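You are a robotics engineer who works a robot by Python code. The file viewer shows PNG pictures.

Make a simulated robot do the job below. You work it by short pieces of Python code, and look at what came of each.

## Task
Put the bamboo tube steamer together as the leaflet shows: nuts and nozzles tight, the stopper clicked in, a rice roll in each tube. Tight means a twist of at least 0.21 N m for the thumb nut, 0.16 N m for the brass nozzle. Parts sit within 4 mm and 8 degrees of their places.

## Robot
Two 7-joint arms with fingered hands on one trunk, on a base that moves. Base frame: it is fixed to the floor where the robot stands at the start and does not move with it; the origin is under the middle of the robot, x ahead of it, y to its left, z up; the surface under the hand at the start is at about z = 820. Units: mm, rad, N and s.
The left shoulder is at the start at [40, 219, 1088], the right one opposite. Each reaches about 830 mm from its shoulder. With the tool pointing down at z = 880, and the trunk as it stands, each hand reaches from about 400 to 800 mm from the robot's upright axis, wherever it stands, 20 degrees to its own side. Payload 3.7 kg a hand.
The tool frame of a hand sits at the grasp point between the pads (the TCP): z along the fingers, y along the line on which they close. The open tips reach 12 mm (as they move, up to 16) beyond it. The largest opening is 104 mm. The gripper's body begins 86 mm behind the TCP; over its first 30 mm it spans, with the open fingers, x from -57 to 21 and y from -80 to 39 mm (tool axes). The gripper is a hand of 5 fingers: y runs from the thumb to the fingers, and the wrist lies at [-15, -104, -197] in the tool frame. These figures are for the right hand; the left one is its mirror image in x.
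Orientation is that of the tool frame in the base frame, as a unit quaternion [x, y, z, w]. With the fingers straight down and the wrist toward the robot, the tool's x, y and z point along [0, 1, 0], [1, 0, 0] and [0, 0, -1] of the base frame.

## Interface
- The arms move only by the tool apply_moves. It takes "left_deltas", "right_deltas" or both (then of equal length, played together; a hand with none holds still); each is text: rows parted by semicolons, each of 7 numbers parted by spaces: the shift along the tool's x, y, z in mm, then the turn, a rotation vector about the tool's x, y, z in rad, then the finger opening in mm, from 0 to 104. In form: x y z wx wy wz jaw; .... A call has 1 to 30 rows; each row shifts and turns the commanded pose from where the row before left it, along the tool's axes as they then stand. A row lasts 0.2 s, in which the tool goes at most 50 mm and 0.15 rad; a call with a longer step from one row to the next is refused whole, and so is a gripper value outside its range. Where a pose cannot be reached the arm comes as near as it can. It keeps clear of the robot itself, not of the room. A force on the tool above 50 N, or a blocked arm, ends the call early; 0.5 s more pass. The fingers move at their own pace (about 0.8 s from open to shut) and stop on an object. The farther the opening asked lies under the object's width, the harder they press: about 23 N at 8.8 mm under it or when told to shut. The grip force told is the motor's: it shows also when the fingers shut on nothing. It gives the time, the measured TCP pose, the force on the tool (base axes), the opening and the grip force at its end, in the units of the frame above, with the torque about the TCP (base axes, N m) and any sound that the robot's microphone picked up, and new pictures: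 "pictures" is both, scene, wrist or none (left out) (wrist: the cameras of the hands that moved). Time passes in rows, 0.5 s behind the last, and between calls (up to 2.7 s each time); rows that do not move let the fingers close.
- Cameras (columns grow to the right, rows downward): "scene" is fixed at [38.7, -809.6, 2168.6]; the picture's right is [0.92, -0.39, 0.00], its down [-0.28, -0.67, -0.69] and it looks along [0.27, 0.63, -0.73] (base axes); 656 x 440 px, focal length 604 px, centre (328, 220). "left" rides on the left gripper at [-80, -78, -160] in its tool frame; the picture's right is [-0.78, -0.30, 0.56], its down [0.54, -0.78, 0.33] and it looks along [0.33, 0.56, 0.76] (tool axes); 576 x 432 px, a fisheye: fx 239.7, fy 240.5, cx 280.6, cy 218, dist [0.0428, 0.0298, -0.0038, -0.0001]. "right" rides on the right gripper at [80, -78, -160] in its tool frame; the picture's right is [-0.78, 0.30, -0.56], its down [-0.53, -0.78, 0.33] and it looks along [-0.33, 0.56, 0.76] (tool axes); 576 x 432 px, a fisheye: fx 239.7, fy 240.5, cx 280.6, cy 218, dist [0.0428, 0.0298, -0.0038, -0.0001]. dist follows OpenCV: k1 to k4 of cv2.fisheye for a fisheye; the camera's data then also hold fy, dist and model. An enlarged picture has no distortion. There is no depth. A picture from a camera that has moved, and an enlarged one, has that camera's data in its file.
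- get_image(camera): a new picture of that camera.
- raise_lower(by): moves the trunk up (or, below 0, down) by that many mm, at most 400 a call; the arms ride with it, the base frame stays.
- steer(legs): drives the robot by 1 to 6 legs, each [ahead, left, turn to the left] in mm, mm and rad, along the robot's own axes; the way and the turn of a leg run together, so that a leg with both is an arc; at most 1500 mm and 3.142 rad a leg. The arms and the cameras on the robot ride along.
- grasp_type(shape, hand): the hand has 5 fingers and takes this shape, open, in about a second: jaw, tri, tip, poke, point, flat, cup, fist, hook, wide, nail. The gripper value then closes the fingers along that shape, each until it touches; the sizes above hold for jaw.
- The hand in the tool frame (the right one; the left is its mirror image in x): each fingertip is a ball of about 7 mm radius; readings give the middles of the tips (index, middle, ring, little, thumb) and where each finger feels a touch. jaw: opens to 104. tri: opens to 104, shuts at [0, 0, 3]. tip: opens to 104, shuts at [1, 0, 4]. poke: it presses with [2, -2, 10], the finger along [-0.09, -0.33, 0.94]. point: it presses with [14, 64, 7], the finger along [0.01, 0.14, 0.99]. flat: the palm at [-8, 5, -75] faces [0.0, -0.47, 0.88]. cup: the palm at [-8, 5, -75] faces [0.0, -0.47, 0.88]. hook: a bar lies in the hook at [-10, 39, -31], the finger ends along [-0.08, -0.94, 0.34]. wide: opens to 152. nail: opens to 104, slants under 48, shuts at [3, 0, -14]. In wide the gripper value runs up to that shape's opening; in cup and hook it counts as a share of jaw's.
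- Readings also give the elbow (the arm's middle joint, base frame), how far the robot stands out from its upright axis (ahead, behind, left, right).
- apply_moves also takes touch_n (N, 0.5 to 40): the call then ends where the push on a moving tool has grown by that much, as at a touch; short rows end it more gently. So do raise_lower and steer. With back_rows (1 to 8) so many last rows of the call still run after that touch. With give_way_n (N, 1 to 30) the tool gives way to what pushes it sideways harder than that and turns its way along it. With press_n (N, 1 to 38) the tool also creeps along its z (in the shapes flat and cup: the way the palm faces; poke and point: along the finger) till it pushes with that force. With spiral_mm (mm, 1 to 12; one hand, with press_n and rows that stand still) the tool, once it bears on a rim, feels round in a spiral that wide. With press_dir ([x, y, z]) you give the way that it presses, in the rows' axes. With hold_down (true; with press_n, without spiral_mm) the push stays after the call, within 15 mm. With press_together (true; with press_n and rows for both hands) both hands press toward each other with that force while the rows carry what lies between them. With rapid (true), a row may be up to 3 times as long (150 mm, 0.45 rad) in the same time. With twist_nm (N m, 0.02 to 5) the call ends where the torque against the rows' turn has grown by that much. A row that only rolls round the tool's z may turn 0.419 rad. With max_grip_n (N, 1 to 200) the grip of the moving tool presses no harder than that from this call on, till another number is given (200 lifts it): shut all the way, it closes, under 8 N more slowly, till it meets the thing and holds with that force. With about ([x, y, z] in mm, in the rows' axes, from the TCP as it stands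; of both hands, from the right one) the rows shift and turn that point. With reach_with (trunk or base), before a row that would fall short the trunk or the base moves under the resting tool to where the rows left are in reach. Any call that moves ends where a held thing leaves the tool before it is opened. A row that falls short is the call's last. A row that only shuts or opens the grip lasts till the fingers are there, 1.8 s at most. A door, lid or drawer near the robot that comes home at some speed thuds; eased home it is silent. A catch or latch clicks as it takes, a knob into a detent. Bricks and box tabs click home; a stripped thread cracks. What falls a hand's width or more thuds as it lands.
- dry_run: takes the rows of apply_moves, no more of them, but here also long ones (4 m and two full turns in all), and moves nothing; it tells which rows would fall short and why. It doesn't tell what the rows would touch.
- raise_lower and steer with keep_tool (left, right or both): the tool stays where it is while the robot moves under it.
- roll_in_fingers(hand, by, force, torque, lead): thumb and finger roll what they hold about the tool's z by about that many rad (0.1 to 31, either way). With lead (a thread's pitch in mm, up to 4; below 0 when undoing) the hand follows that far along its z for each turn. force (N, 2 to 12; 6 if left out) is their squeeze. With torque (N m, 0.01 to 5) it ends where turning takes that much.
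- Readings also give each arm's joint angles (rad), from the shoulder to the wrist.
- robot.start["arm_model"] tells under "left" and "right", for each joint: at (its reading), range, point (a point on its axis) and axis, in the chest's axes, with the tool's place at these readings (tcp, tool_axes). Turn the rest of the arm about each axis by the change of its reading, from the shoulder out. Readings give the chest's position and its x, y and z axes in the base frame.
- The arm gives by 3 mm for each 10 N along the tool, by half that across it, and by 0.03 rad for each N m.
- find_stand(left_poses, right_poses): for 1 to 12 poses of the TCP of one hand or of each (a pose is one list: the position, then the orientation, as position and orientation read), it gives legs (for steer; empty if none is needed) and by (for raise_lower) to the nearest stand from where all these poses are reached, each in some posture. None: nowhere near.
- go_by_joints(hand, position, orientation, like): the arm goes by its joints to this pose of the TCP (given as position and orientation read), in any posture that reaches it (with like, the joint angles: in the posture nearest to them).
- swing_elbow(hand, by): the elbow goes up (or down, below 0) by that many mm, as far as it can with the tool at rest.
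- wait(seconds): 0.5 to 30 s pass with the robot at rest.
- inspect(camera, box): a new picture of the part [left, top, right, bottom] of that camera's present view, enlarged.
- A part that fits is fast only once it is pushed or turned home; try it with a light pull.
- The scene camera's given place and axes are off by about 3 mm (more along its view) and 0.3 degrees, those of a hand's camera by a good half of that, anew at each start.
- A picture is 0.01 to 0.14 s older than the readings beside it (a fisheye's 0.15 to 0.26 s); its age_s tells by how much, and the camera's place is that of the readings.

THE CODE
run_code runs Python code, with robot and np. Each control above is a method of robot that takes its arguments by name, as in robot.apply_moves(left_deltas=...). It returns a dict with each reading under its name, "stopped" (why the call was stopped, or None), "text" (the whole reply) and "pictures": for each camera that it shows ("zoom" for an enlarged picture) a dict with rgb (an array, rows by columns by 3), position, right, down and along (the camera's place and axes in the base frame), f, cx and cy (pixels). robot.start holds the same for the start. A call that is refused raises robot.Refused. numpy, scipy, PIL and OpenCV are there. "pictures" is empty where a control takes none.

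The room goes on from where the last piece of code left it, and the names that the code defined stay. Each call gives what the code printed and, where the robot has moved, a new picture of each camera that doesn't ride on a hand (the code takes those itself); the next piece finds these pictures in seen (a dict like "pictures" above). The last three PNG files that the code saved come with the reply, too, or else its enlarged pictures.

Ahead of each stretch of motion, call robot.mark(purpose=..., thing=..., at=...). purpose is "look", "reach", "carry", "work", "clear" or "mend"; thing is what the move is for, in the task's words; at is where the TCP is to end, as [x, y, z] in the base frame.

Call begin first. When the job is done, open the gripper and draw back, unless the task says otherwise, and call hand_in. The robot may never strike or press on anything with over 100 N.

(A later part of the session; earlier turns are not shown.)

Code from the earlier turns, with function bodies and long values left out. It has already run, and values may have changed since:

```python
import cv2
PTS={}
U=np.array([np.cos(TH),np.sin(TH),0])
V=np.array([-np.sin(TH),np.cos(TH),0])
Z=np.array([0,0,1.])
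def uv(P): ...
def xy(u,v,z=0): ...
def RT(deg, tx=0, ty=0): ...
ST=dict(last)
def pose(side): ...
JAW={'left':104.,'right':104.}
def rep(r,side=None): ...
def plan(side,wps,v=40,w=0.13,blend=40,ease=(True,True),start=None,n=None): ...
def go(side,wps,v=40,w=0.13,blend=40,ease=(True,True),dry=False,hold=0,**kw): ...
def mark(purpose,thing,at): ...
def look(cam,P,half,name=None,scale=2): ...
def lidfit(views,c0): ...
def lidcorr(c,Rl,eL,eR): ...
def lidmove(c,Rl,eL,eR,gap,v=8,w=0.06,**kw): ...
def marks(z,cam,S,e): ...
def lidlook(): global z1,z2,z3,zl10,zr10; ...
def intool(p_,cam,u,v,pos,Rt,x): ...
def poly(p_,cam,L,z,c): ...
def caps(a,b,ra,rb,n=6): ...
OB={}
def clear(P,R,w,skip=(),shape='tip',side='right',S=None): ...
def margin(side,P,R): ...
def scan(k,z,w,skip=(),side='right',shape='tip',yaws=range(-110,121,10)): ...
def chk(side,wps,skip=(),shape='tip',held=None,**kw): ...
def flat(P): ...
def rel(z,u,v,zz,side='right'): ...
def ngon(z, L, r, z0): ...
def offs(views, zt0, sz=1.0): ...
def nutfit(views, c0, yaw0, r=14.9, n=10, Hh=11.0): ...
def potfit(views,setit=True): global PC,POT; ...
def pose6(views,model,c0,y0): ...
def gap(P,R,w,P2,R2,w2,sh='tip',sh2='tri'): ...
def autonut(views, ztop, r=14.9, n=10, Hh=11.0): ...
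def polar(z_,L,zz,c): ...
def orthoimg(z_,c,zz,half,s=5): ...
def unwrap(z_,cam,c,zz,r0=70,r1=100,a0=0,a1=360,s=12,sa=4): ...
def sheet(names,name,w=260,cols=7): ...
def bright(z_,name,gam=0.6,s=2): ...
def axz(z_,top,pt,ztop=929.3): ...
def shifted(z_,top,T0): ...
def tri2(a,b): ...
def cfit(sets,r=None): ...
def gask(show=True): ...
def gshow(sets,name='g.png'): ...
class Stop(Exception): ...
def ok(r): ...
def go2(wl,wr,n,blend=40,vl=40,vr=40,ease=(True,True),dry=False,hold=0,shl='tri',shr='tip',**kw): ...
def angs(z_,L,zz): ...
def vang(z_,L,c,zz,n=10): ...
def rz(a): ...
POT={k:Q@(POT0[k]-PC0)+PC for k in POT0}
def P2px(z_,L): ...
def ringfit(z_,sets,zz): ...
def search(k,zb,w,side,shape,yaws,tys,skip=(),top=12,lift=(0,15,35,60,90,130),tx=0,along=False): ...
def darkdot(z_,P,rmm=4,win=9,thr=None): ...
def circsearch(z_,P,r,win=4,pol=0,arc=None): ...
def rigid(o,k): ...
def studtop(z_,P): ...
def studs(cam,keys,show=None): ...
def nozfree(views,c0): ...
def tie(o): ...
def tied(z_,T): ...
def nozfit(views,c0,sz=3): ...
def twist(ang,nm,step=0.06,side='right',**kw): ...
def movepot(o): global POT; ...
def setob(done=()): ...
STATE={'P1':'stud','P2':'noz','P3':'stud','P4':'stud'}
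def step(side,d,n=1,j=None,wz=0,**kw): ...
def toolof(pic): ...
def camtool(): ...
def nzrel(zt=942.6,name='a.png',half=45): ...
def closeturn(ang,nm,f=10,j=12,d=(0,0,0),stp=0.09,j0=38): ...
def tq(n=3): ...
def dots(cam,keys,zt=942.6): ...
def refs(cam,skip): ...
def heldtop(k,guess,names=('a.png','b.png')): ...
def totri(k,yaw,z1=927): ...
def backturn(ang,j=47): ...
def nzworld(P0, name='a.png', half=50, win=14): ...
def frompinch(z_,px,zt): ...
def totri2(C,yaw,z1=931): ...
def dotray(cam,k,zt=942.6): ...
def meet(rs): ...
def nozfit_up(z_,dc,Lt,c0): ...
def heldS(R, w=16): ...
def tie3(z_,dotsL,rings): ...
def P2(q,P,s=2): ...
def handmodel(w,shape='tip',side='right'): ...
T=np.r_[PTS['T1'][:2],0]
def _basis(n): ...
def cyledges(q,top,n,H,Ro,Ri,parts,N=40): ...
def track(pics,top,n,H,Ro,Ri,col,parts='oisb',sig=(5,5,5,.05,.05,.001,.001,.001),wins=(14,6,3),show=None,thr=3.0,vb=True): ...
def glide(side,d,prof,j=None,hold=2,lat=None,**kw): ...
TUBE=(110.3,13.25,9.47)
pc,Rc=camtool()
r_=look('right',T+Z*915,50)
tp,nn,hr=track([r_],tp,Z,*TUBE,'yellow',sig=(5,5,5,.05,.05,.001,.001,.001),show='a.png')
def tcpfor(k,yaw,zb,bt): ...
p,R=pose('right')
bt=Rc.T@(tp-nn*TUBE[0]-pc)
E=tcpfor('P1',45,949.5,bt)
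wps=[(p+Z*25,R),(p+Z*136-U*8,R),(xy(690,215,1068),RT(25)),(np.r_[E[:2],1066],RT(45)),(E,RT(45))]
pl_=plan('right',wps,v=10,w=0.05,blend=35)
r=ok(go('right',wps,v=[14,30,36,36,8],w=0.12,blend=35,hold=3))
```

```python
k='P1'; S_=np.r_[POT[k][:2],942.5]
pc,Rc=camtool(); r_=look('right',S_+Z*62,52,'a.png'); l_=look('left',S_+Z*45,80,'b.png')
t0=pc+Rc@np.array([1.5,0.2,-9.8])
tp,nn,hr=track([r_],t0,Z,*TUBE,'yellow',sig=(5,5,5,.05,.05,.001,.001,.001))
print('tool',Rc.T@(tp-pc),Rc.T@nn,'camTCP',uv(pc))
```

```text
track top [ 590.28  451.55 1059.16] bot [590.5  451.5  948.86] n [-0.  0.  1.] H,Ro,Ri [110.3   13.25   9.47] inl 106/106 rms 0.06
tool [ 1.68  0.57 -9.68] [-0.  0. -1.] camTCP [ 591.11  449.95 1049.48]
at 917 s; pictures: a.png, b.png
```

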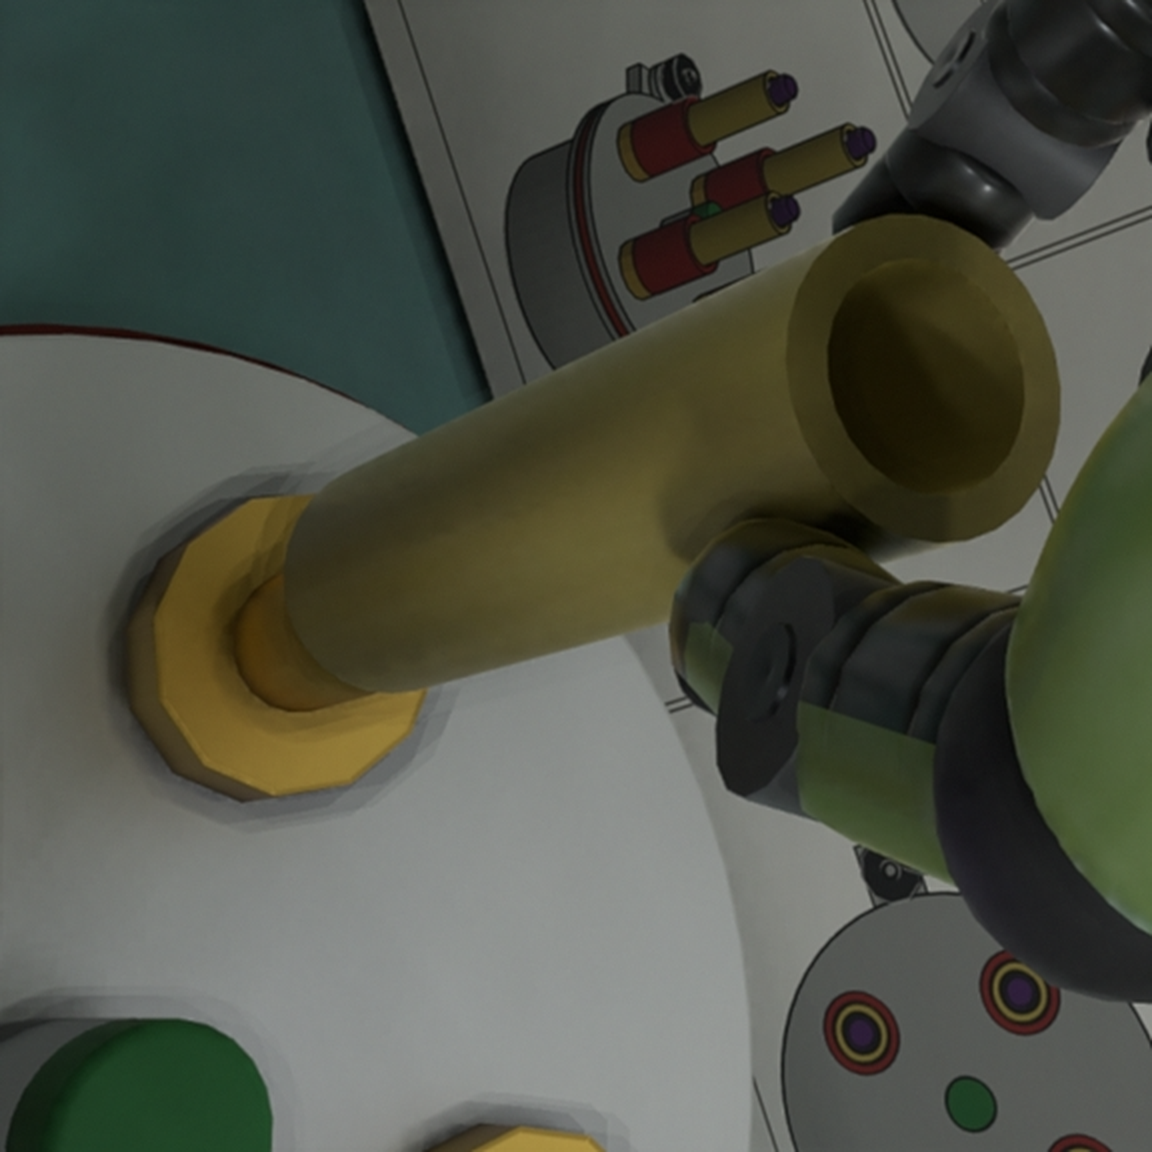

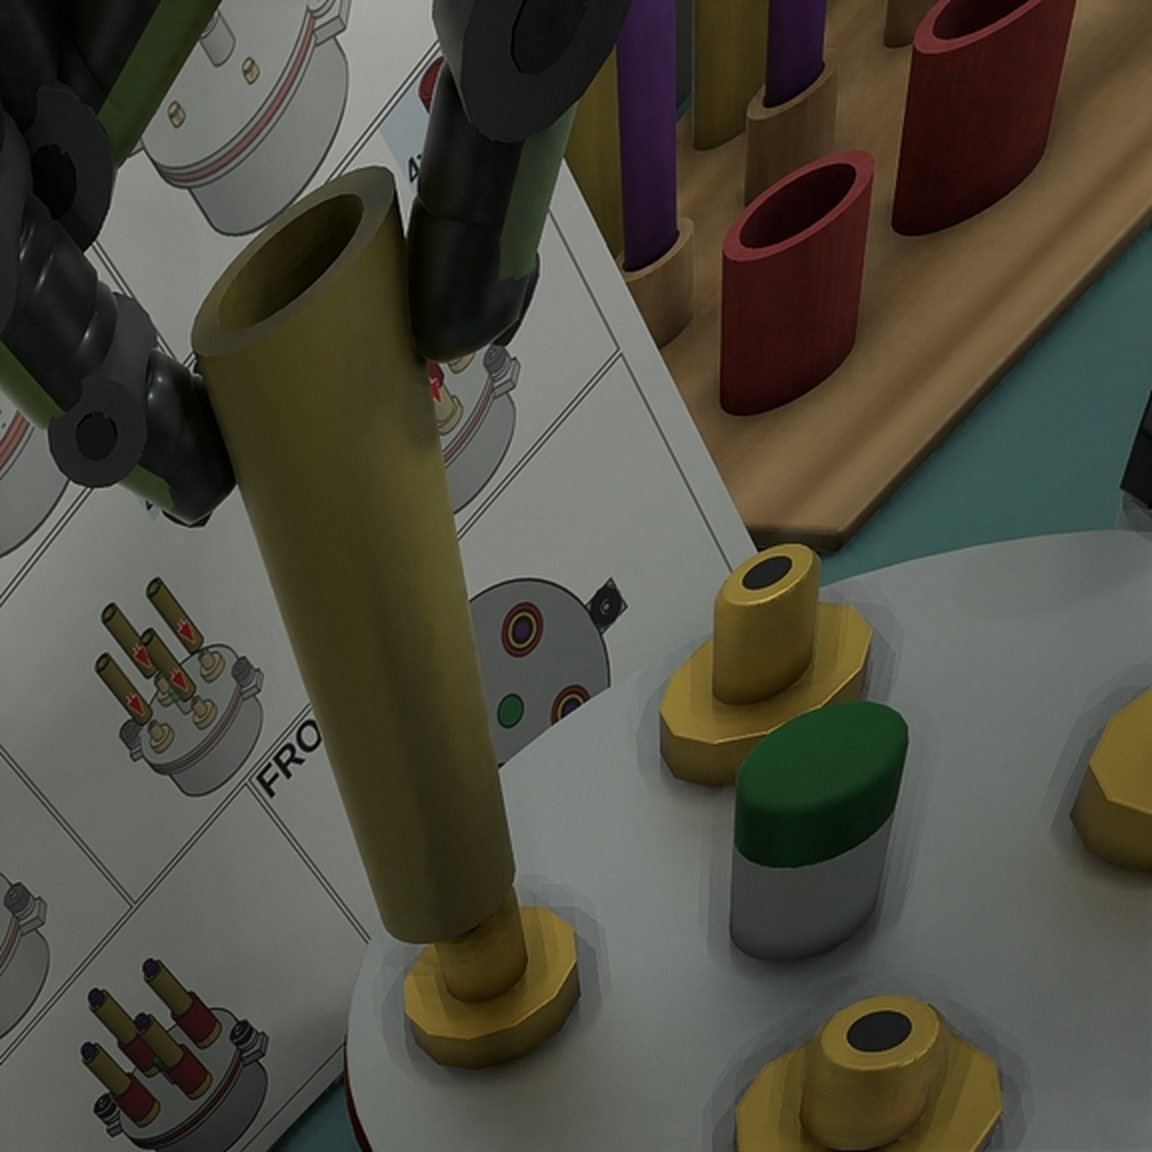

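```python
def anyyellow(p):
    a=cv2.GaussianBlur(p['rgb'],(0,0),0.8).astype(float); r,g,b=a[...,0],a[...,1],a[...,2]; return ((np.minimum(r,g)-b)/(r+g+b+12)>0.07)&(r>0.9*g)
def flange(p,k,show=None,vb=False):
    t,_,hr=track([p],np.r_[POT[k][:2],920.1],Z,11,18.3,None,'brass',parts='o',sig=(4,4,.001,.0001,.0001,.001,.5,.001),wins=(10,5,3),show=show,vb=vb); return t,hr[1]
def tubeoff(k,t0=None,part=None,col=anyyellow,half=(52,80),zc=(62,45)):
    part=part or TUBE; S_=np.r_[POT[k][:2],942.5]; pc,Rc=camtool()
    r_=look('right',S_+Z*zc[0],half[0],'a.png'); l_=look('left',S_+Z*zc[1],half[1],'b.png')
    tp,nn,hr=track([r_],pc+Rc@t0,Z,*part,col,sig=(5,5,5,.05,.05,.001,.001,.001)); b=tp-nn*part[0]
    f,fr=flange(r_,k); print('  R: flange',uv(f),round(fr,2),'bottom-flange',uv(b-f),'tool top',Rc.T@(tp-pc))
    tl,nl,hr=track([l_],tp,nn,*part,col,sig=(5,5,1.5,.05,.05,.001,.001,.001)); bl=tl-nl*part[0]
    g,gr=flange(l_,k); print('  L: flange',uv(g),round(gr,2),'bottom-flange',uv(bl-g))
    return b-f,bl-g,Rc,r_,l_,Rc.T@(tp-pc)
dR,dL,Rc,r_,l_,t0=tubeoff('P1',np.array([1.6,.5,-9.7]))
flange(r_,'P1','a.png'); flange(l_,'P1','b.png')
```

```text
track top [ 590.29  451.55 1059.15] bot [590.5  451.52 948.85] n [-0.  0.  1.] H,Ro,Ri [110.3   13.25   9.47] inl 137/140 rms 0.07
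  R: flange [588.57 448.04 920.1 ] 18.08 bottom-flange [ 1.93  3.48 28.75] tool top [ 1.68  0.58 -9.67]
  track top [ 589.42  451.49 1059.77] bot [589.74 451.67 949.47] n [-0. -0.  1.] H,Ro,Ri [110.3   13.25   9.47] inl 122/137 rms 0.10
  L: flange [588.33 447.95 920.1 ] 18.15 bottom-flange [ 1.41  3.72 29.37]
at 917 s; pictures: a.png, b.png
```

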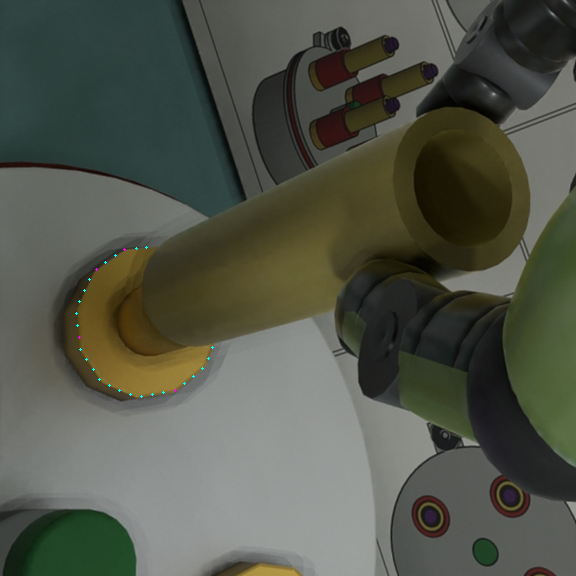

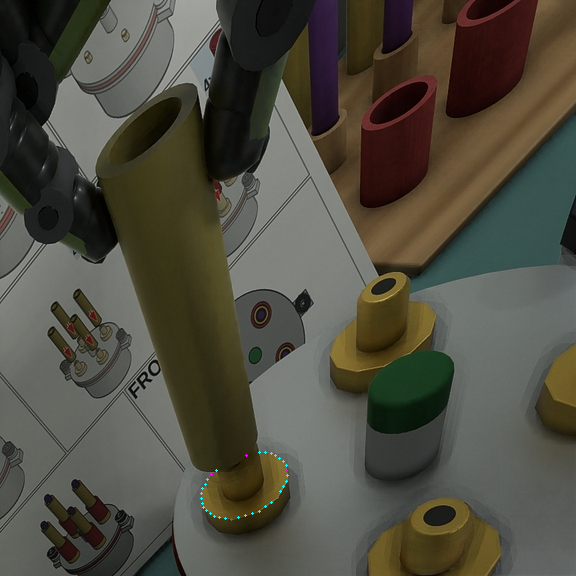

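```python
def corr(dR,dL,dz,Rc,wR=0.5):
    d=-(wR*dR+(1-wR)*dL); d[2]=-dz; return Rc.T@d
ok(glide('right',corr(dR,dL,4.3,Rc),[1,1],lat=[2,1],hold=3))
dR,dL,Rc,r_,l_,t0=tubeoff('P1',t0)
```

```text
t 917.8 stopped: None
  > right joints allow a turn about the tool's z of: [1.047, -1.92]
  right uvz [ 588.45  447.08 1043.8 ] yaw 44.8 zax [ 0.01 -0.   -1.  ] F [ 0.6  -0.48  0.  ] T [ 0.02 -0.01 -0.01] w 25.0 g 8.4
    q [1.634, -0.056, -1.553, 1.67, 1.049, -1.274, 1.141] elbow [ 580.   73. 1240.]
     right_mean force [0.17, -0.27, -0.09]
     right_touch [[2.2, 14.3, 3.0], None, None, None, [1.1, -13.0, 2.6]]
  track top [ 588.13  447.3  1054.03] bot [588.17 447.36 943.73] n [-0. -0.  1.] H,Ro,Ri [110.3   13.25   9.47] inl 140/142 rms 0.07
  R: flange [587.25 447.42 920.1 ] 18.02 bottom-flange [ 0.92 -0.06 23.63] tool top [ 1.71  0.59 -9.6 ]
  track top [ 588.07  448.17 1055.49] bot [588.38 448.3  945.19] n [-0. -0.  1.] H,Ro,Ri [110.3   13.25   9.47] inl 129/143 rms 0.10
  L: flange [587.95 448.15 920.1 ] 18.14 bottom-flange [ 0.44  0.15 25.09]
at 918 s; pictures: scene, a.png, b.png
```

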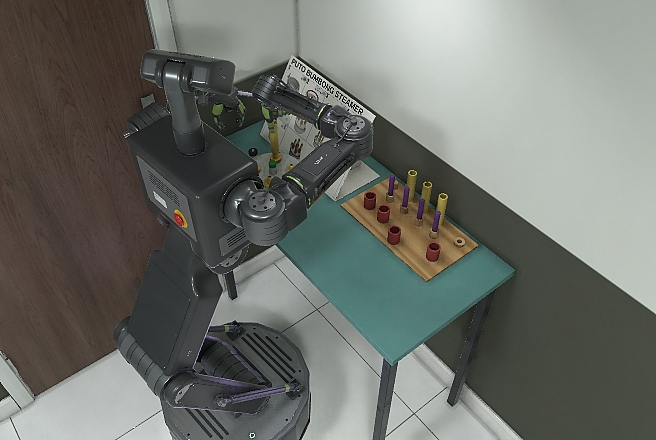

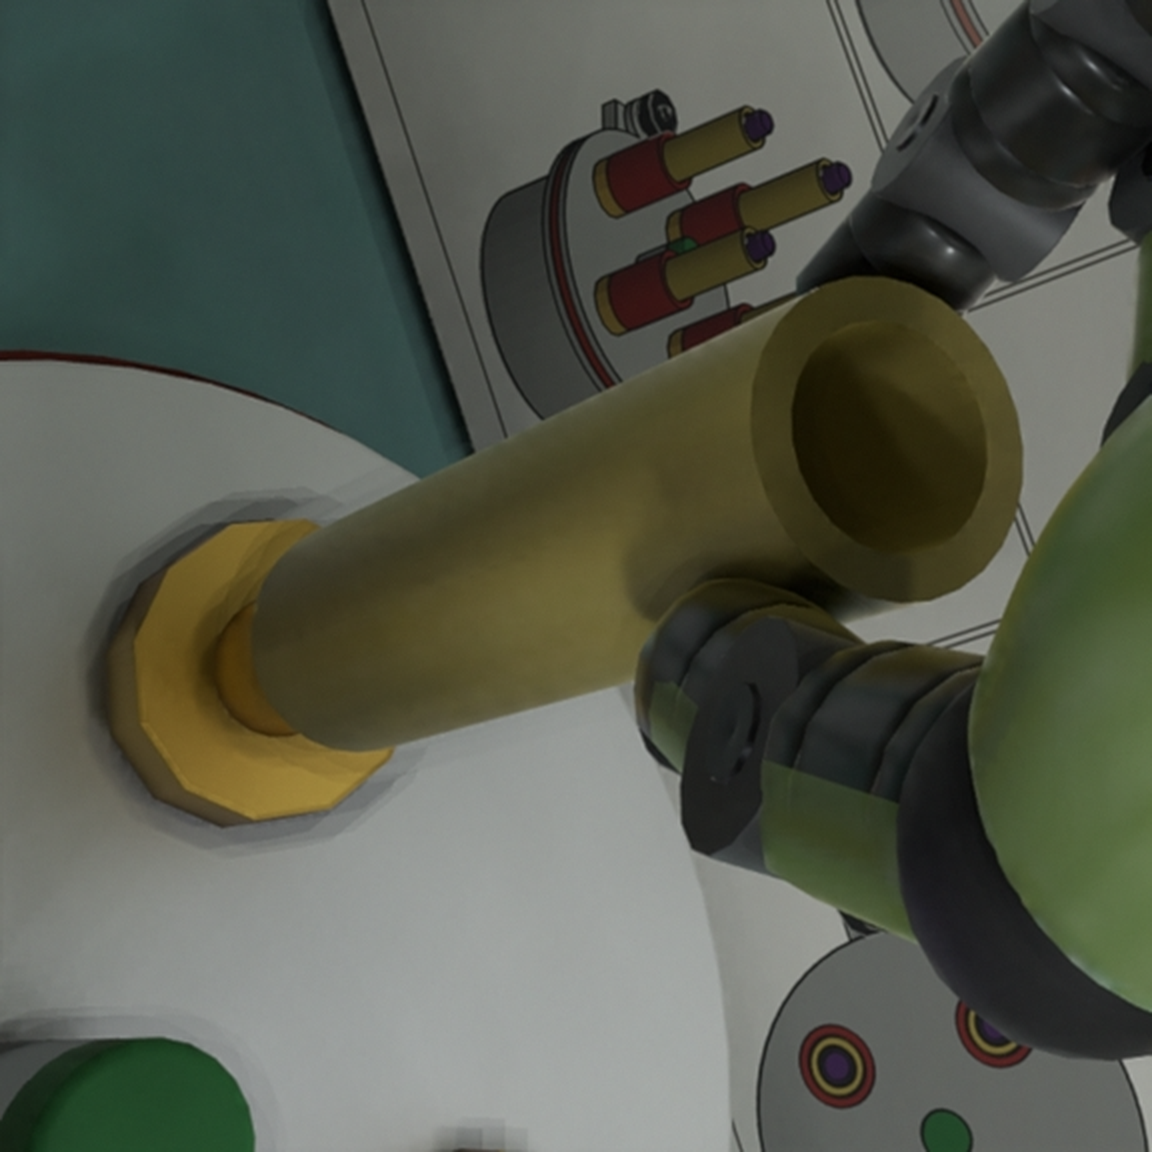

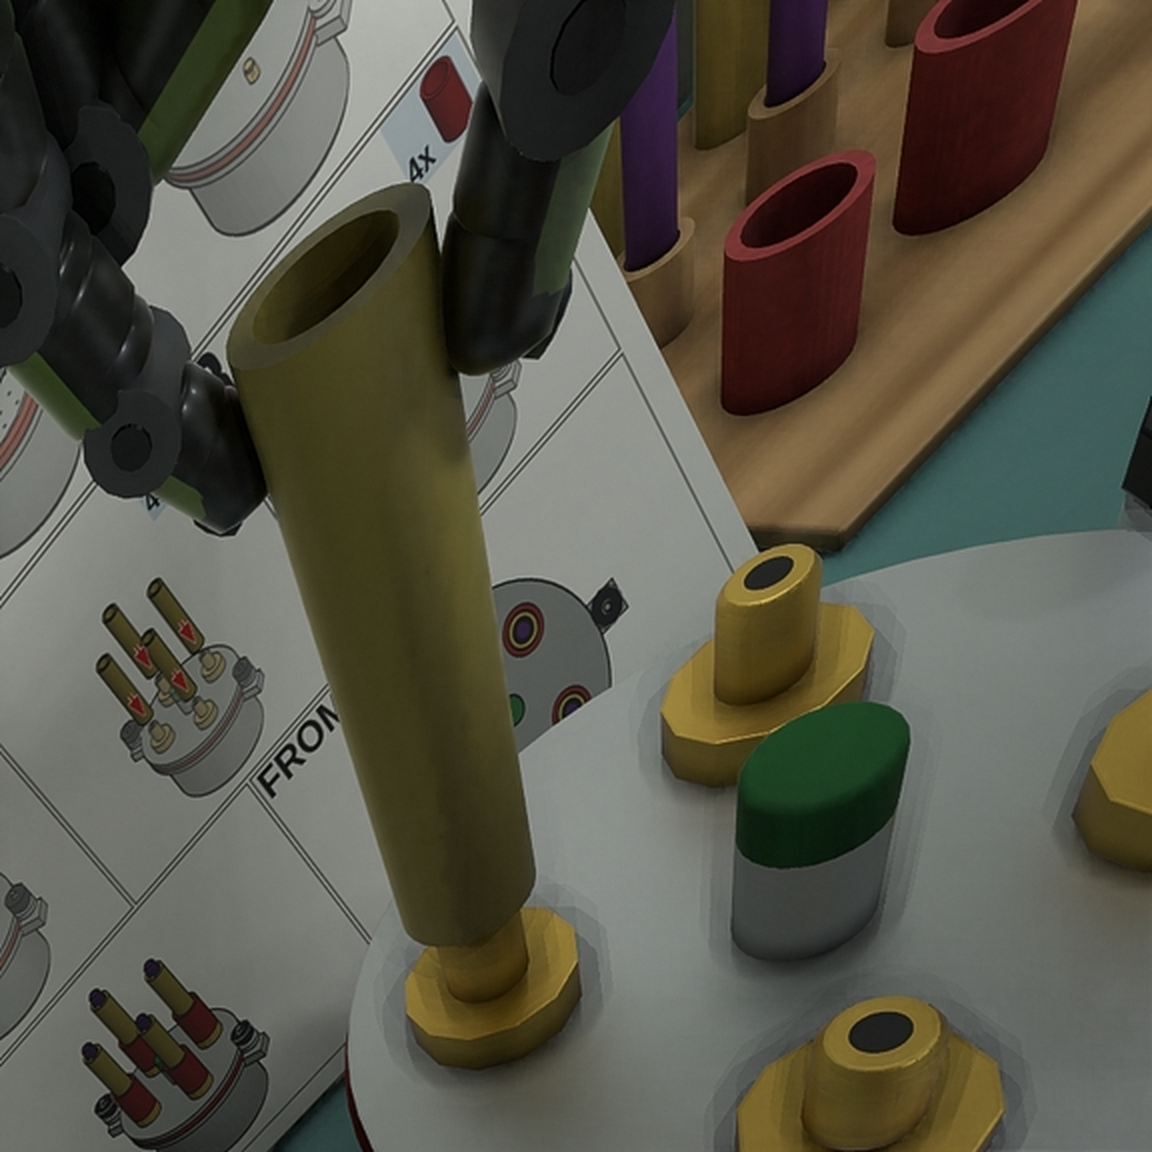

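```python
r=glide('right',corr(dR,dL,27,Rc),[1.5,2,3,4,4,4,3,2,1.5,1,1],lat=[1],hold=0,touch_n=3.0)
dR,dL,Rc,r_,l_,t0=tubeoff('P1',t0,zc=(45,35))
```

```text
t 920.4 stopped: None
  > right joints allow a turn about the tool's z of: [1.047, -1.92]
  right uvz [ 588.36  446.38 1019.9 ] yaw 44.8 zax [ 0.01  0.   -1.  ] F [0.48 0.6  2.4 ] T [0.02 0.03 0.02] w 25.1 g 8.1
    q [1.588, -0.056, -1.592, 1.676, 0.993, -1.251, 1.162] elbow [ 582.   74. 1225.]
     right_touch [[2.4, 13.6, 2.9], None, None, None, [0.5, -12.0, 2.5]]
  track top [ 588.42  447.62 1029.99] bot [588.56 447.73 919.69] n [-0. -0.  1.] H,Ro,Ri [110.3   13.25   9.47] inl 138/142 rms 0.08
  R: flange [588.29 448.15 920.1 ] 18.08 bottom-flange [ 0.27 -0.42 -0.41] tool top [  1.68   0.61 -10.15]
  track top [ 587.87  447.67 1030.74] bot [588.   447.79 920.44] n [-0. -0.  1.] H,Ro,Ri [110.3   13.25   9.47] inl 131/143 rms 0.10
  L: flange [588.04 448.04 920.1 ] 18.16 bottom-flange [-0.04 -0.24  0.34]
at 920 s; pictures: scene, a.png, b.png
```

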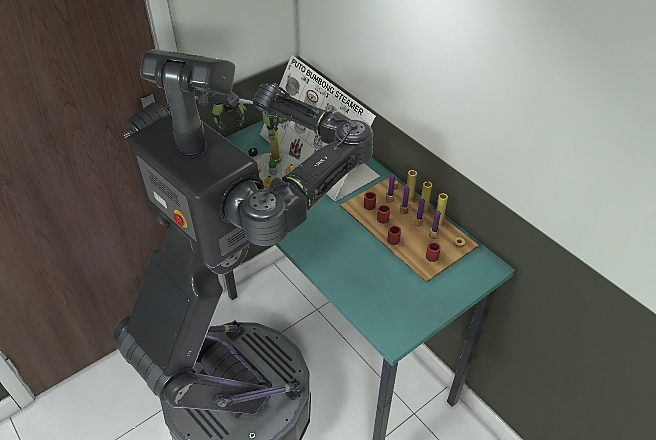

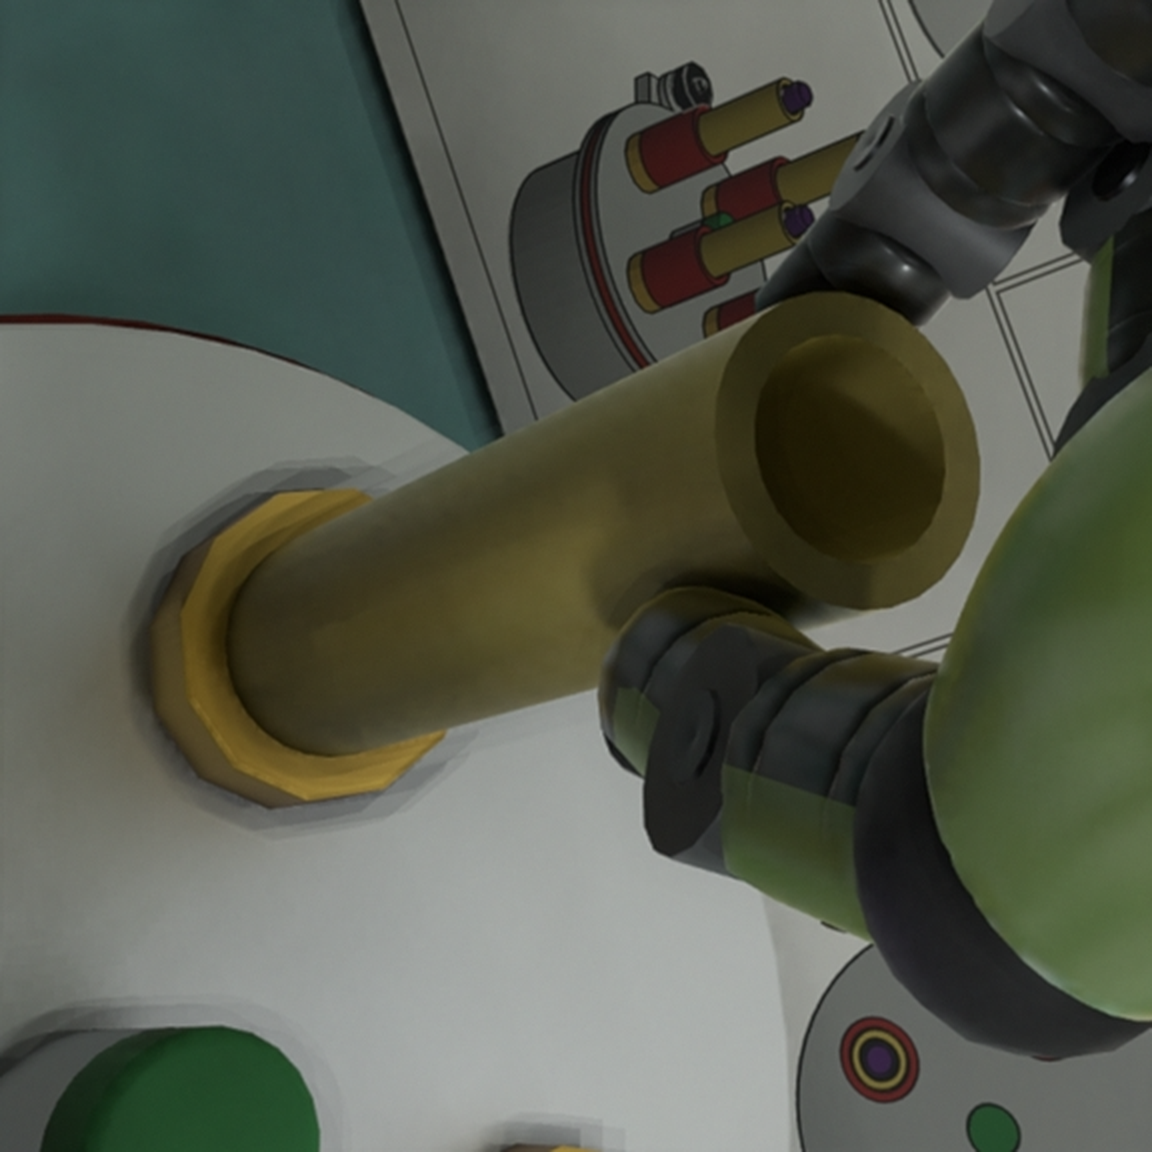

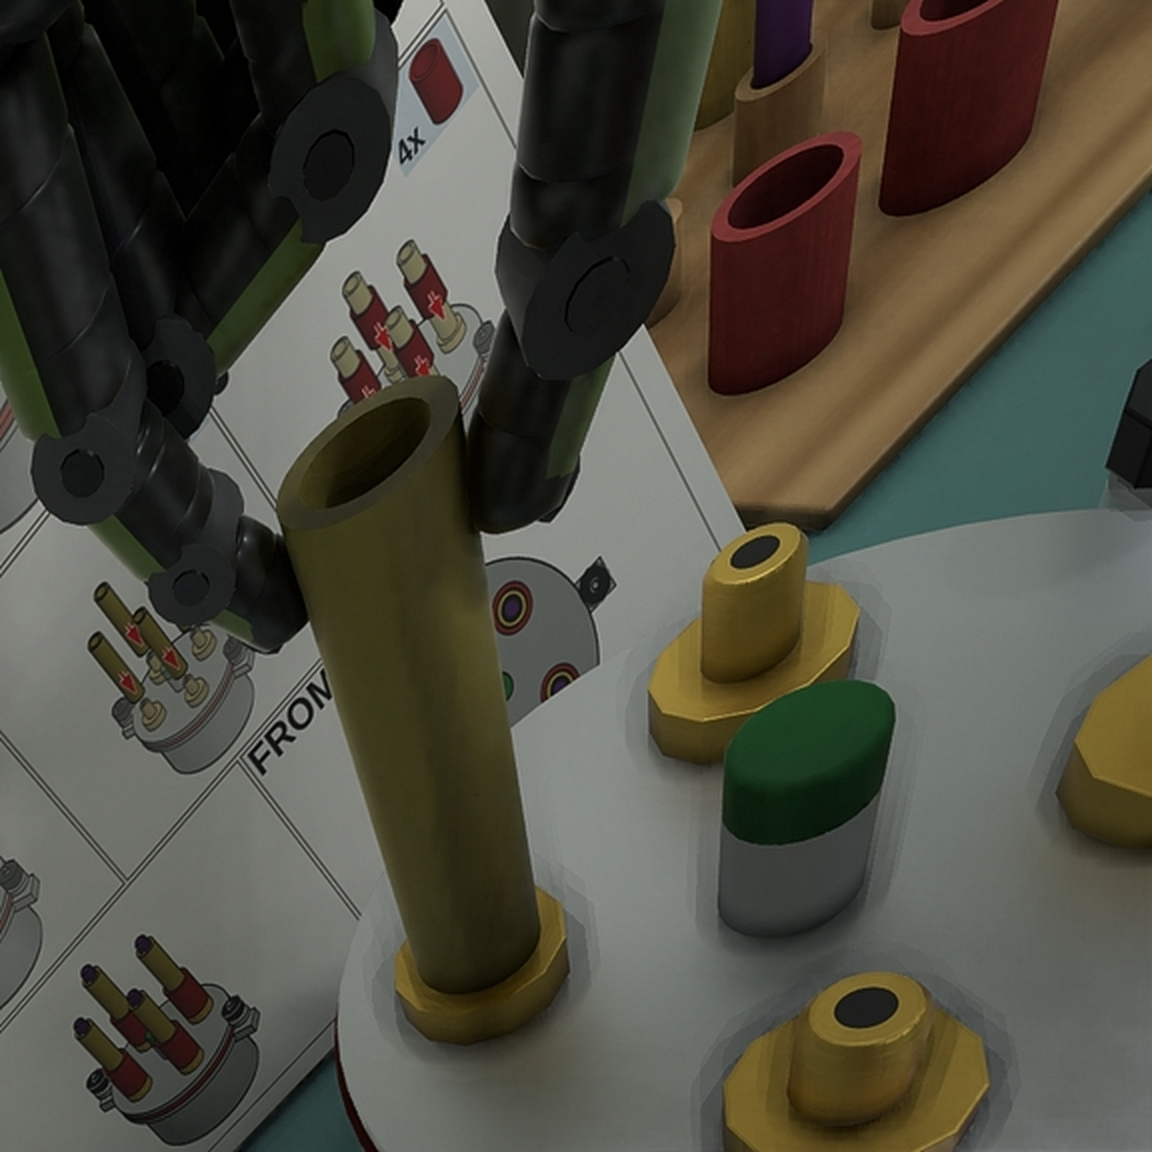

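```python
def fetchtube(k,via):
    T=np.r_[PTS[k][:2],0]; p,R=pose('right')
    mark('clear','bamboo tube',p+Z*40); ok(step('right',(0,0,0),1,j=42,max_grip_n=8))
    wps=[(p+Z*42,R,42)]+via+[(T+Z*990-U*55+V*5,RT(17),42),(T+Z*972-U*6,RT(17),42),(T+Z*956-U*1.5-V*1.5,RT(17),42)]
    pl_=plan('right',wps,v=10,w=0.05,blend=45); print('clear',min((clear(q,S_,j,()),uv(q).round()) for q,S_,j in pl_[3:]))
    mark('reach','bamboo tube',T+Z*929)
    r=ok(go('right',wps,v=[14]+[38]*(len(via)+1)+[22,9],w=0.14,blend=45,hold=3))
    return T
def seetube(T,show='a.png'):
    pc,Rc=camtool(); r_=look('right',T+Z*920,50)
    tp,nn,hr=track([r_],np.r_[T[:2],937.8],Z,*TUBE,'yellow',sig=(5,5,5,.001,.001,.001,.001,.001),show=show); t=Rc.T@(tp-pc)
    print('tool',t,'camTCP',uv(pc)); return t
STATE['P1']='tube'; setob()
T=fetchtube('T2',[(xy(680,235,1040),RT(25),42)])
t=seetube(T)
```

```text
t 921.7 stopped: None
  > right joints allow a turn about the tool's z of: [1.047, -1.92]
  right uvz [ 587.77  446.86 1017.9 ] yaw 44.8 zax [ 0.01 -0.   -1.  ] F [-0.03  0.63  0.4 ] T [-0.01 -0.02  0.  ] w 43.3 g 0.0
    q [1.588, -0.056, -1.593, 1.677, 0.991, -1.251, 1.164] elbow [ 582.   74. 1225.]
     right_mean force [0.07, 0.2, 0.76]
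clear ((np.float64(9.972080461373253), 'wall'), array([857., 115., 956.]))
t 926.5 stopped: None
  > right joints allow a turn about the tool's z of: [1.745, -1.222]
  right uvz [857.99 114.78 954.8 ] yaw 17.0 zax [-0. -0. -1.] F [-0.05 -0.19 -0.4 ] T [-0.   -0.01  0.03] w 43.2 g 0.1
    q [1.466, 0.62, -1.611, 1.363, 1.1, -0.93, 0.717] elbow [ 556. -137. 1188.]
     right_mean force [-0.1, 0.06, -0.09]
  track top [860.37 115.33 937.24] bot [860.42 115.66 826.94] n [-0. -0.  1.] H,Ro,Ri [110.3   13.25   9.47] inl 147/148 rms 0.04
tool [ 1.52  2.63 16.98] camTCP [858.35 113.14 954.22]
at 927 s; pictures: scene, a.png
```

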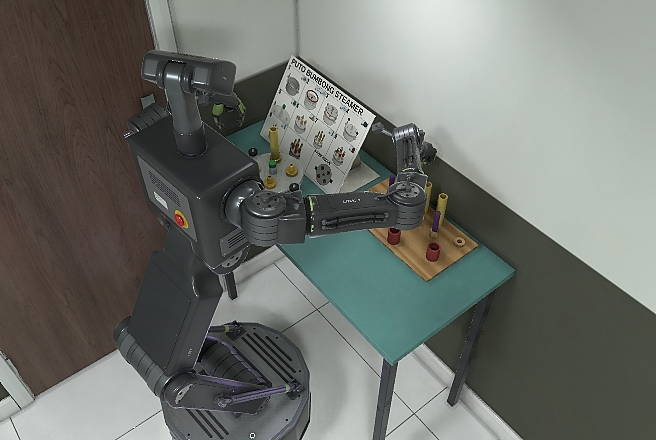

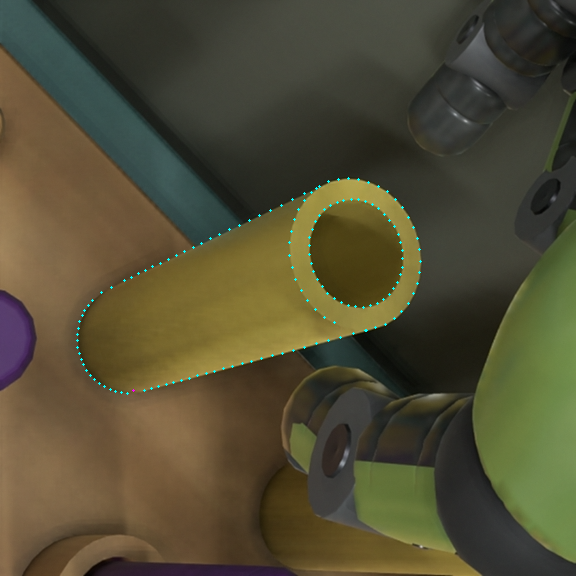

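```python
def griptube(k,T,t,bias=(0.3,0.1)):
    global tp,nn,pc,Rc
    ok(glide('right',(t[0]-1.2+bias[0],t[1]-0.5+bias[1],t[2]+9),[5,9,9,4],lat=[2,1],hold=2))
    t=seetube(T,None); e=np.array([t[0]-1.1,t[1]-0.4,np.clip(t[2]+9.5,-1,1)])
    assert abs(e[0])<2 and abs(e[1])<2.5,e
    r=robot.apply_moves(right_deltas='%.2f %.2f %.2f 0 0 0 33;0 0 0 0 0 0 14'%tuple(e),max_grip_n=8); JAW['right']=14; rep(r,'right')
    pc,Rc=camtool(); r_=look('right',T+Z*915,50)
    tp,nn,hr=track([r_],pc+Rc@np.array([1.3,.4,-9.5]),Z,*TUBE,'yellow',sig=(5,5,5,.05,.05,.001,.001,.001),show='a.png')
    t0=Rc.T@(tp-pc); bt=Rc.T@(tp-nn*TUBE[0]-pc); print('tool top',t0,'bottom',bt); OB.pop(k,None); return t0,bt
t0,bt=griptube('T2',T,t)
```

```text
t 928.4 stopped: None
  > right joints allow a turn about the tool's z of: [1.745, -1.222]
  right uvz [859.25 114.84 928.8 ] yaw 17.0 zax [-0. -0. -1.] F [0.44 0.09 0.6 ] T [-0.04  0.    0.  ] w 43.2 g 0.0
    q [1.419, 0.602, -1.616, 1.328, 1.065, -0.888, 0.726] elbow [ 555. -131. 1177.]
     right_mean force [-0.07, 0.12, 0.06]
  track top [859.99 114.65 938.64] bot [860.06 114.83 828.34] n [-0. -0.  1.] H,Ro,Ri [110.3   13.25   9.47] inl 149/151 rms 0.05
tool [ 1.12  0.08 -8.84] camTCP [860.21 113.53 929.8 ]
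t 930.3 stopped: None
  > right joints allow a turn about the tool's z of: [1.745, -1.222]
  right uvz [856.97 115.99 927.7 ] yaw 17.0 zax [-0. -0. -1.] F [-0.38  0.52 -0.8 ] T [-0.03 -0.01  0.  ] w 27.2 g 3.6
    q [1.417, 0.602, -1.616, 1.332, 1.059, -0.888, 0.731] elbow [ 555. -131. 1177.]
     right_touch [[-1.9, 12.1, 3.1], None, None, None, [-1.9, -11.9, 2.0]]
  track top [859.91 116.56 935.91] bot [860.07 115.9  825.61] n [-0.    0.01  1.  ] H,Ro,Ri [110.3   13.25   9.47] inl 55/69 rms 0.16
tool top [ 0.02  1.08 -7.81] bottom [ -0.68   1.58 102.49]
at 930 s; pictures: scene, a.png
```

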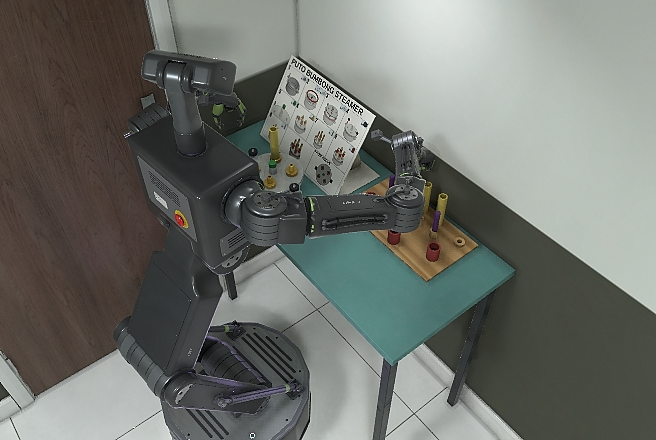

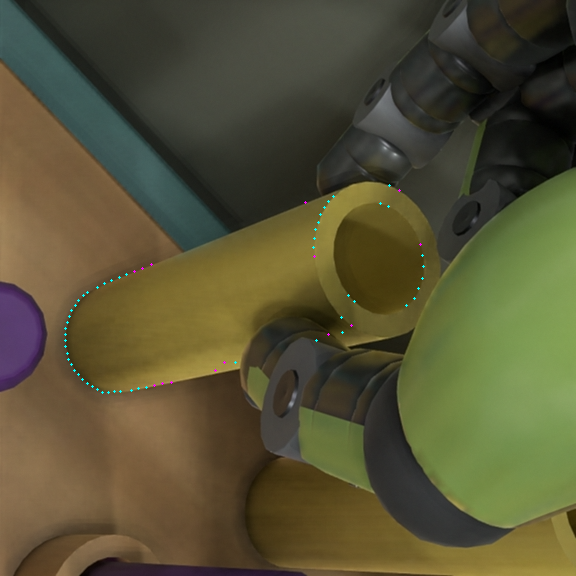

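```python
pc,Rc=camtool(); r_=look('right',T+Z*915,50,'b.png')
tp,nn,hr=track([r_],pc+Rc@np.array([-2,-1,-9.5]),Z,*TUBE,'yellow',sig=(5,5,5,.05,.05,.001,.001,.001),wins=(25,14,6,3),show='a.png')
t0=Rc.T@(tp-pc); bt=Rc.T@(tp-nn*TUBE[0]-pc); print('tool top',t0,'bottom',bt, ST['right_fingertips'])
r=robot.get_image(camera='right'); print(r['text'][:900])
```

```text
track top [859.45 113.65 938.21] bot [859.32 116.5  827.95] n [ 0.   -0.03  1.  ] H,Ro,Ri [110.3   13.25   9.47] inl 137/143 rms 0.06
tool top [ -2.62  -0.21 -10.11] bottom [  0.11   1.03 100.15] [[0.0, 18.3, 3.0], [-8.9, -3.7, -52.3], [-24.7, -7.2, -59.8], [-35.7, -8.3, -66.3], [-0.6, -18.3, 2.8]]
taken
at 930 s; pictures: b.png, a.png
```

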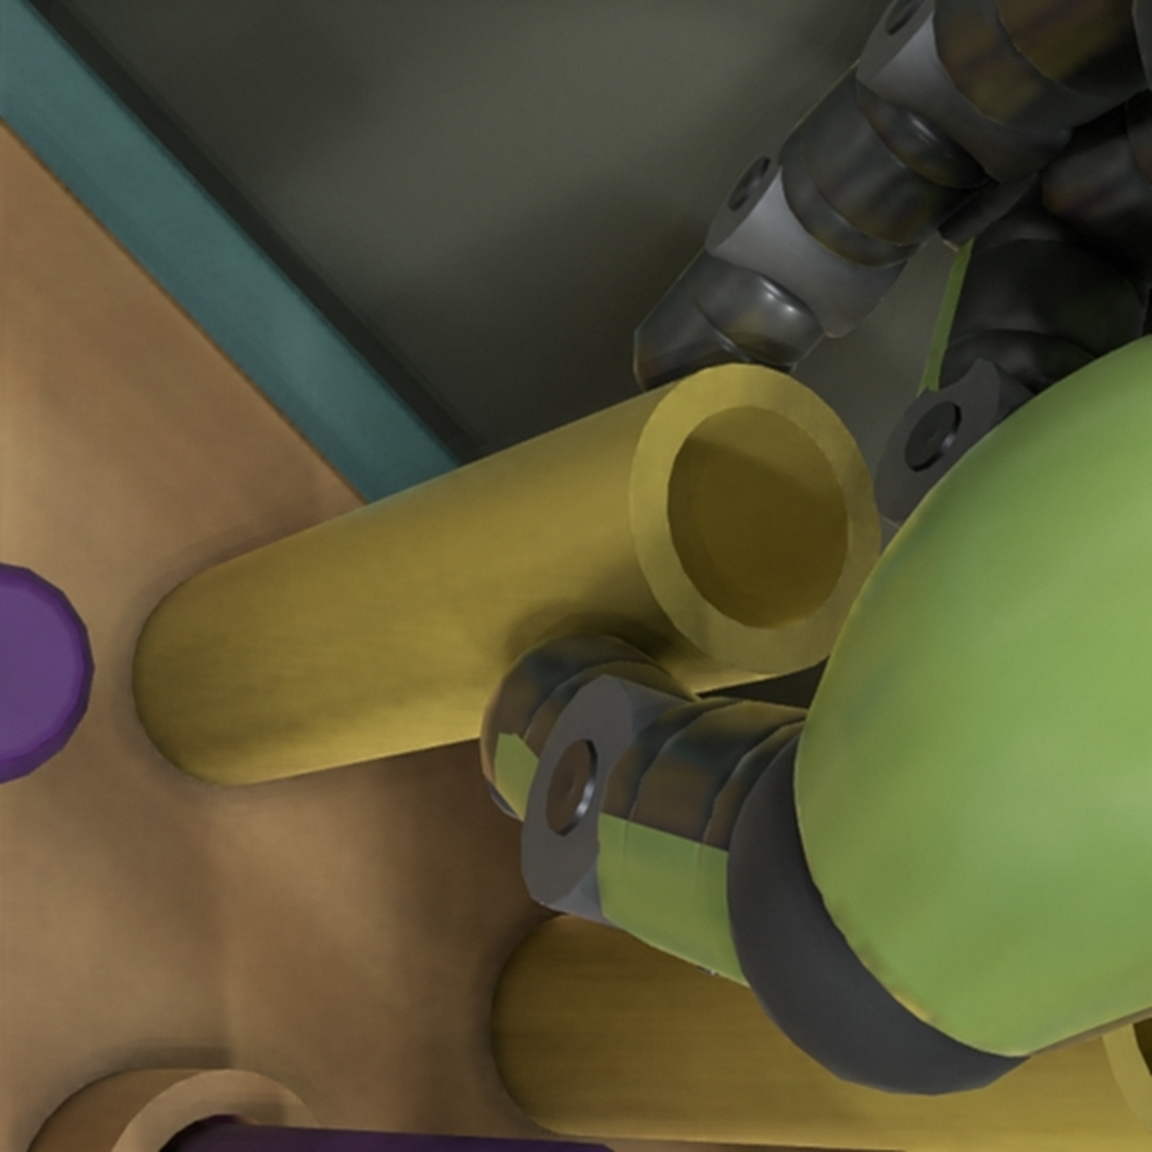

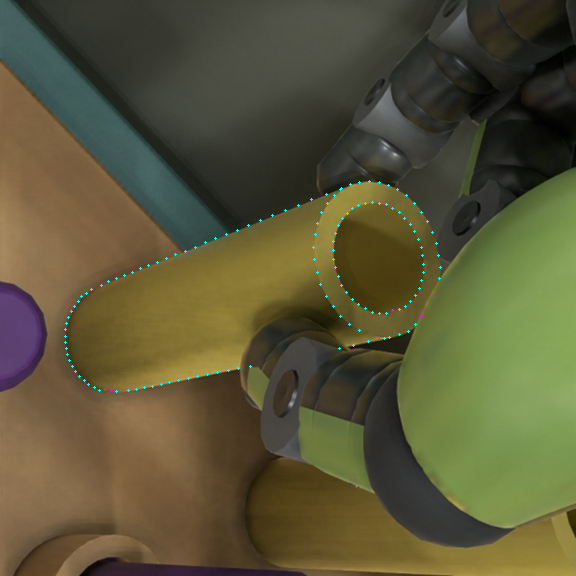

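```python
r=robot.wait(seconds=1.0); rep(r,'right'); print(r['right_fingertips'])
pc,Rc=camtool(); r_=look('right',T+Z*915,50)
tp,nn,hr=track([r_],pc+Rc@t0,nn,*TUBE,'yellow',sig=(5,5,5,.05,.05,.001,.001,.001),wins=(25,14,6,3),show='a.png')
t0=Rc.T@(tp-pc); bt=Rc.T@(tp-nn*TUBE[0]-pc); print('tool top',t0,'bottom',bt)
```

```text
t 931.3 stopped: None
  right uvz [857.09 116.06 928.1 ] yaw 17.0 zax [-0. -0. -1.] F [-0.56 -0.16 -0.2 ] T [ 0.02 -0.03 -0.03] w 21.6 g 5.4
    q [1.417, 0.6, -1.616, 1.332, 1.059, -0.888, 0.73] elbow [ 555. -131. 1177.]
     right_mean force [0.07, 0.17, 0.32]
     right_touch [[-1.5, 12.1, 3.7], None, None, None, [-0.9, -11.2, 3.1]]
[[0.4, 17.2, 4.0], [-8.9, -2.2, -57.3], [-24.3, -4.8, -63.8], [-37.0, -6.0, -69.6], [0.4, -17.0, 2.8]]
  track top [861.   109.88 938.45] bot [859.27 116.4  828.35] n [ 0.02 -0.06  1.  ] H,Ro,Ri [110.3   13.25   9.47] inl 116/120 rms 0.08
tool top [ -6.81   0.1  -10.01] bottom [ -0.1    0.85 100.08]
at 931 s; pictures: scene, a.png
```

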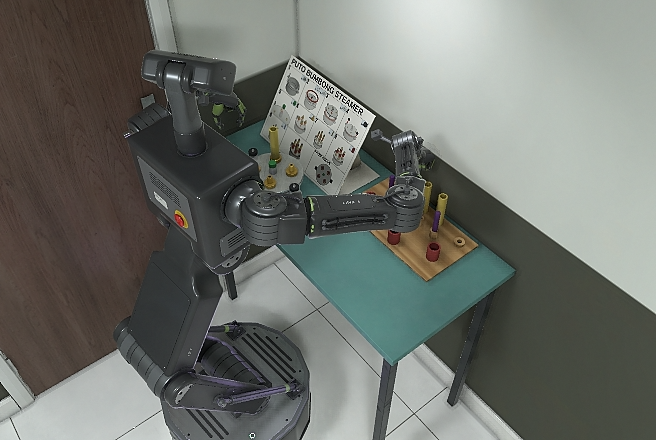

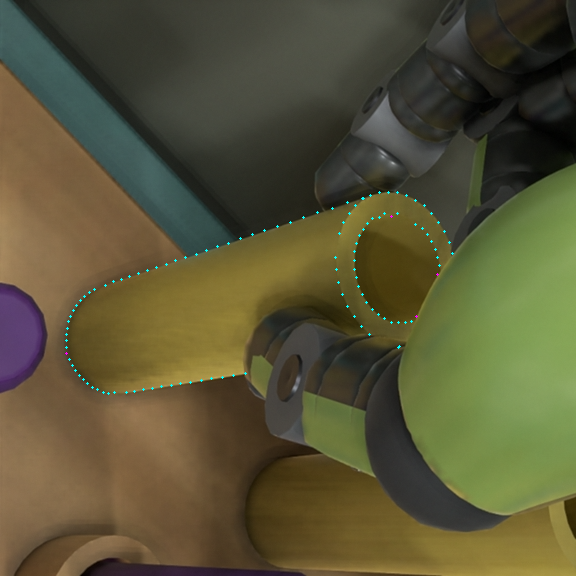

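```python
mark('mend','bamboo tube',pose('right')[0])
r=robot.apply_moves(right_deltas='0 0 0 0 0 0 29;0 0 0 0 0 0 36;0 0 0 0 0 0 36;0 0 0 0 0 0 36;0 0 0 0 0 0 36'); JAW['right']=36; rep(r,'right'); print(r['right_fingertips'])
pc,Rc=camtool(); r_=look('right',T+Z*915,50)
tp,nn,hr=track([r_],pc+Rc@np.array([0,0.8,-10]),Z,*TUBE,'yellow',sig=(5,5,5,.05,.05,.001,.001,.001),wins=(25,14,6,3),show='a.png')
t0=Rc.T@(tp-pc); bt=Rc.T@(tp-nn*TUBE[0]-pc); print('tool top',t0,'bottom',bt)
```

```text
t 933.2 stopped: None
  > right joints allow a turn about the tool's z of: [1.745, -1.222]
  right uvz [857.04 115.87 927.7 ] yaw 17.0 zax [-0. -0. -1.] F [-0.38 -0.62  0.5 ] T [-0.03 -0.   -0.02] w 37.1 g 0.0
    q [1.417, 0.602, -1.616, 1.332, 1.059, -0.888, 0.73] elbow [ 555. -131. 1177.]
     right_mean force [0.05, 0.31, 0.04]
[[-0.5, 24.4, 4.2], [-9.4, -4.0, -47.4], [-25.5, -6.6, -55.1], [-36.9, -8.2, -62.9], [0.8, -26.3, 3.8]]
  track top [860.08 115.76 937.59] bot [859.97 116.15 827.29] n [ 0. -0.  1.] H,Ro,Ri [110.3   13.25   9.47] inl 150/152 rms 0.04
tool top [-0.79  1.   -9.49] bottom [ -0.4    1.55 100.8 ]
at 933 s; pictures: scene, a.png
```

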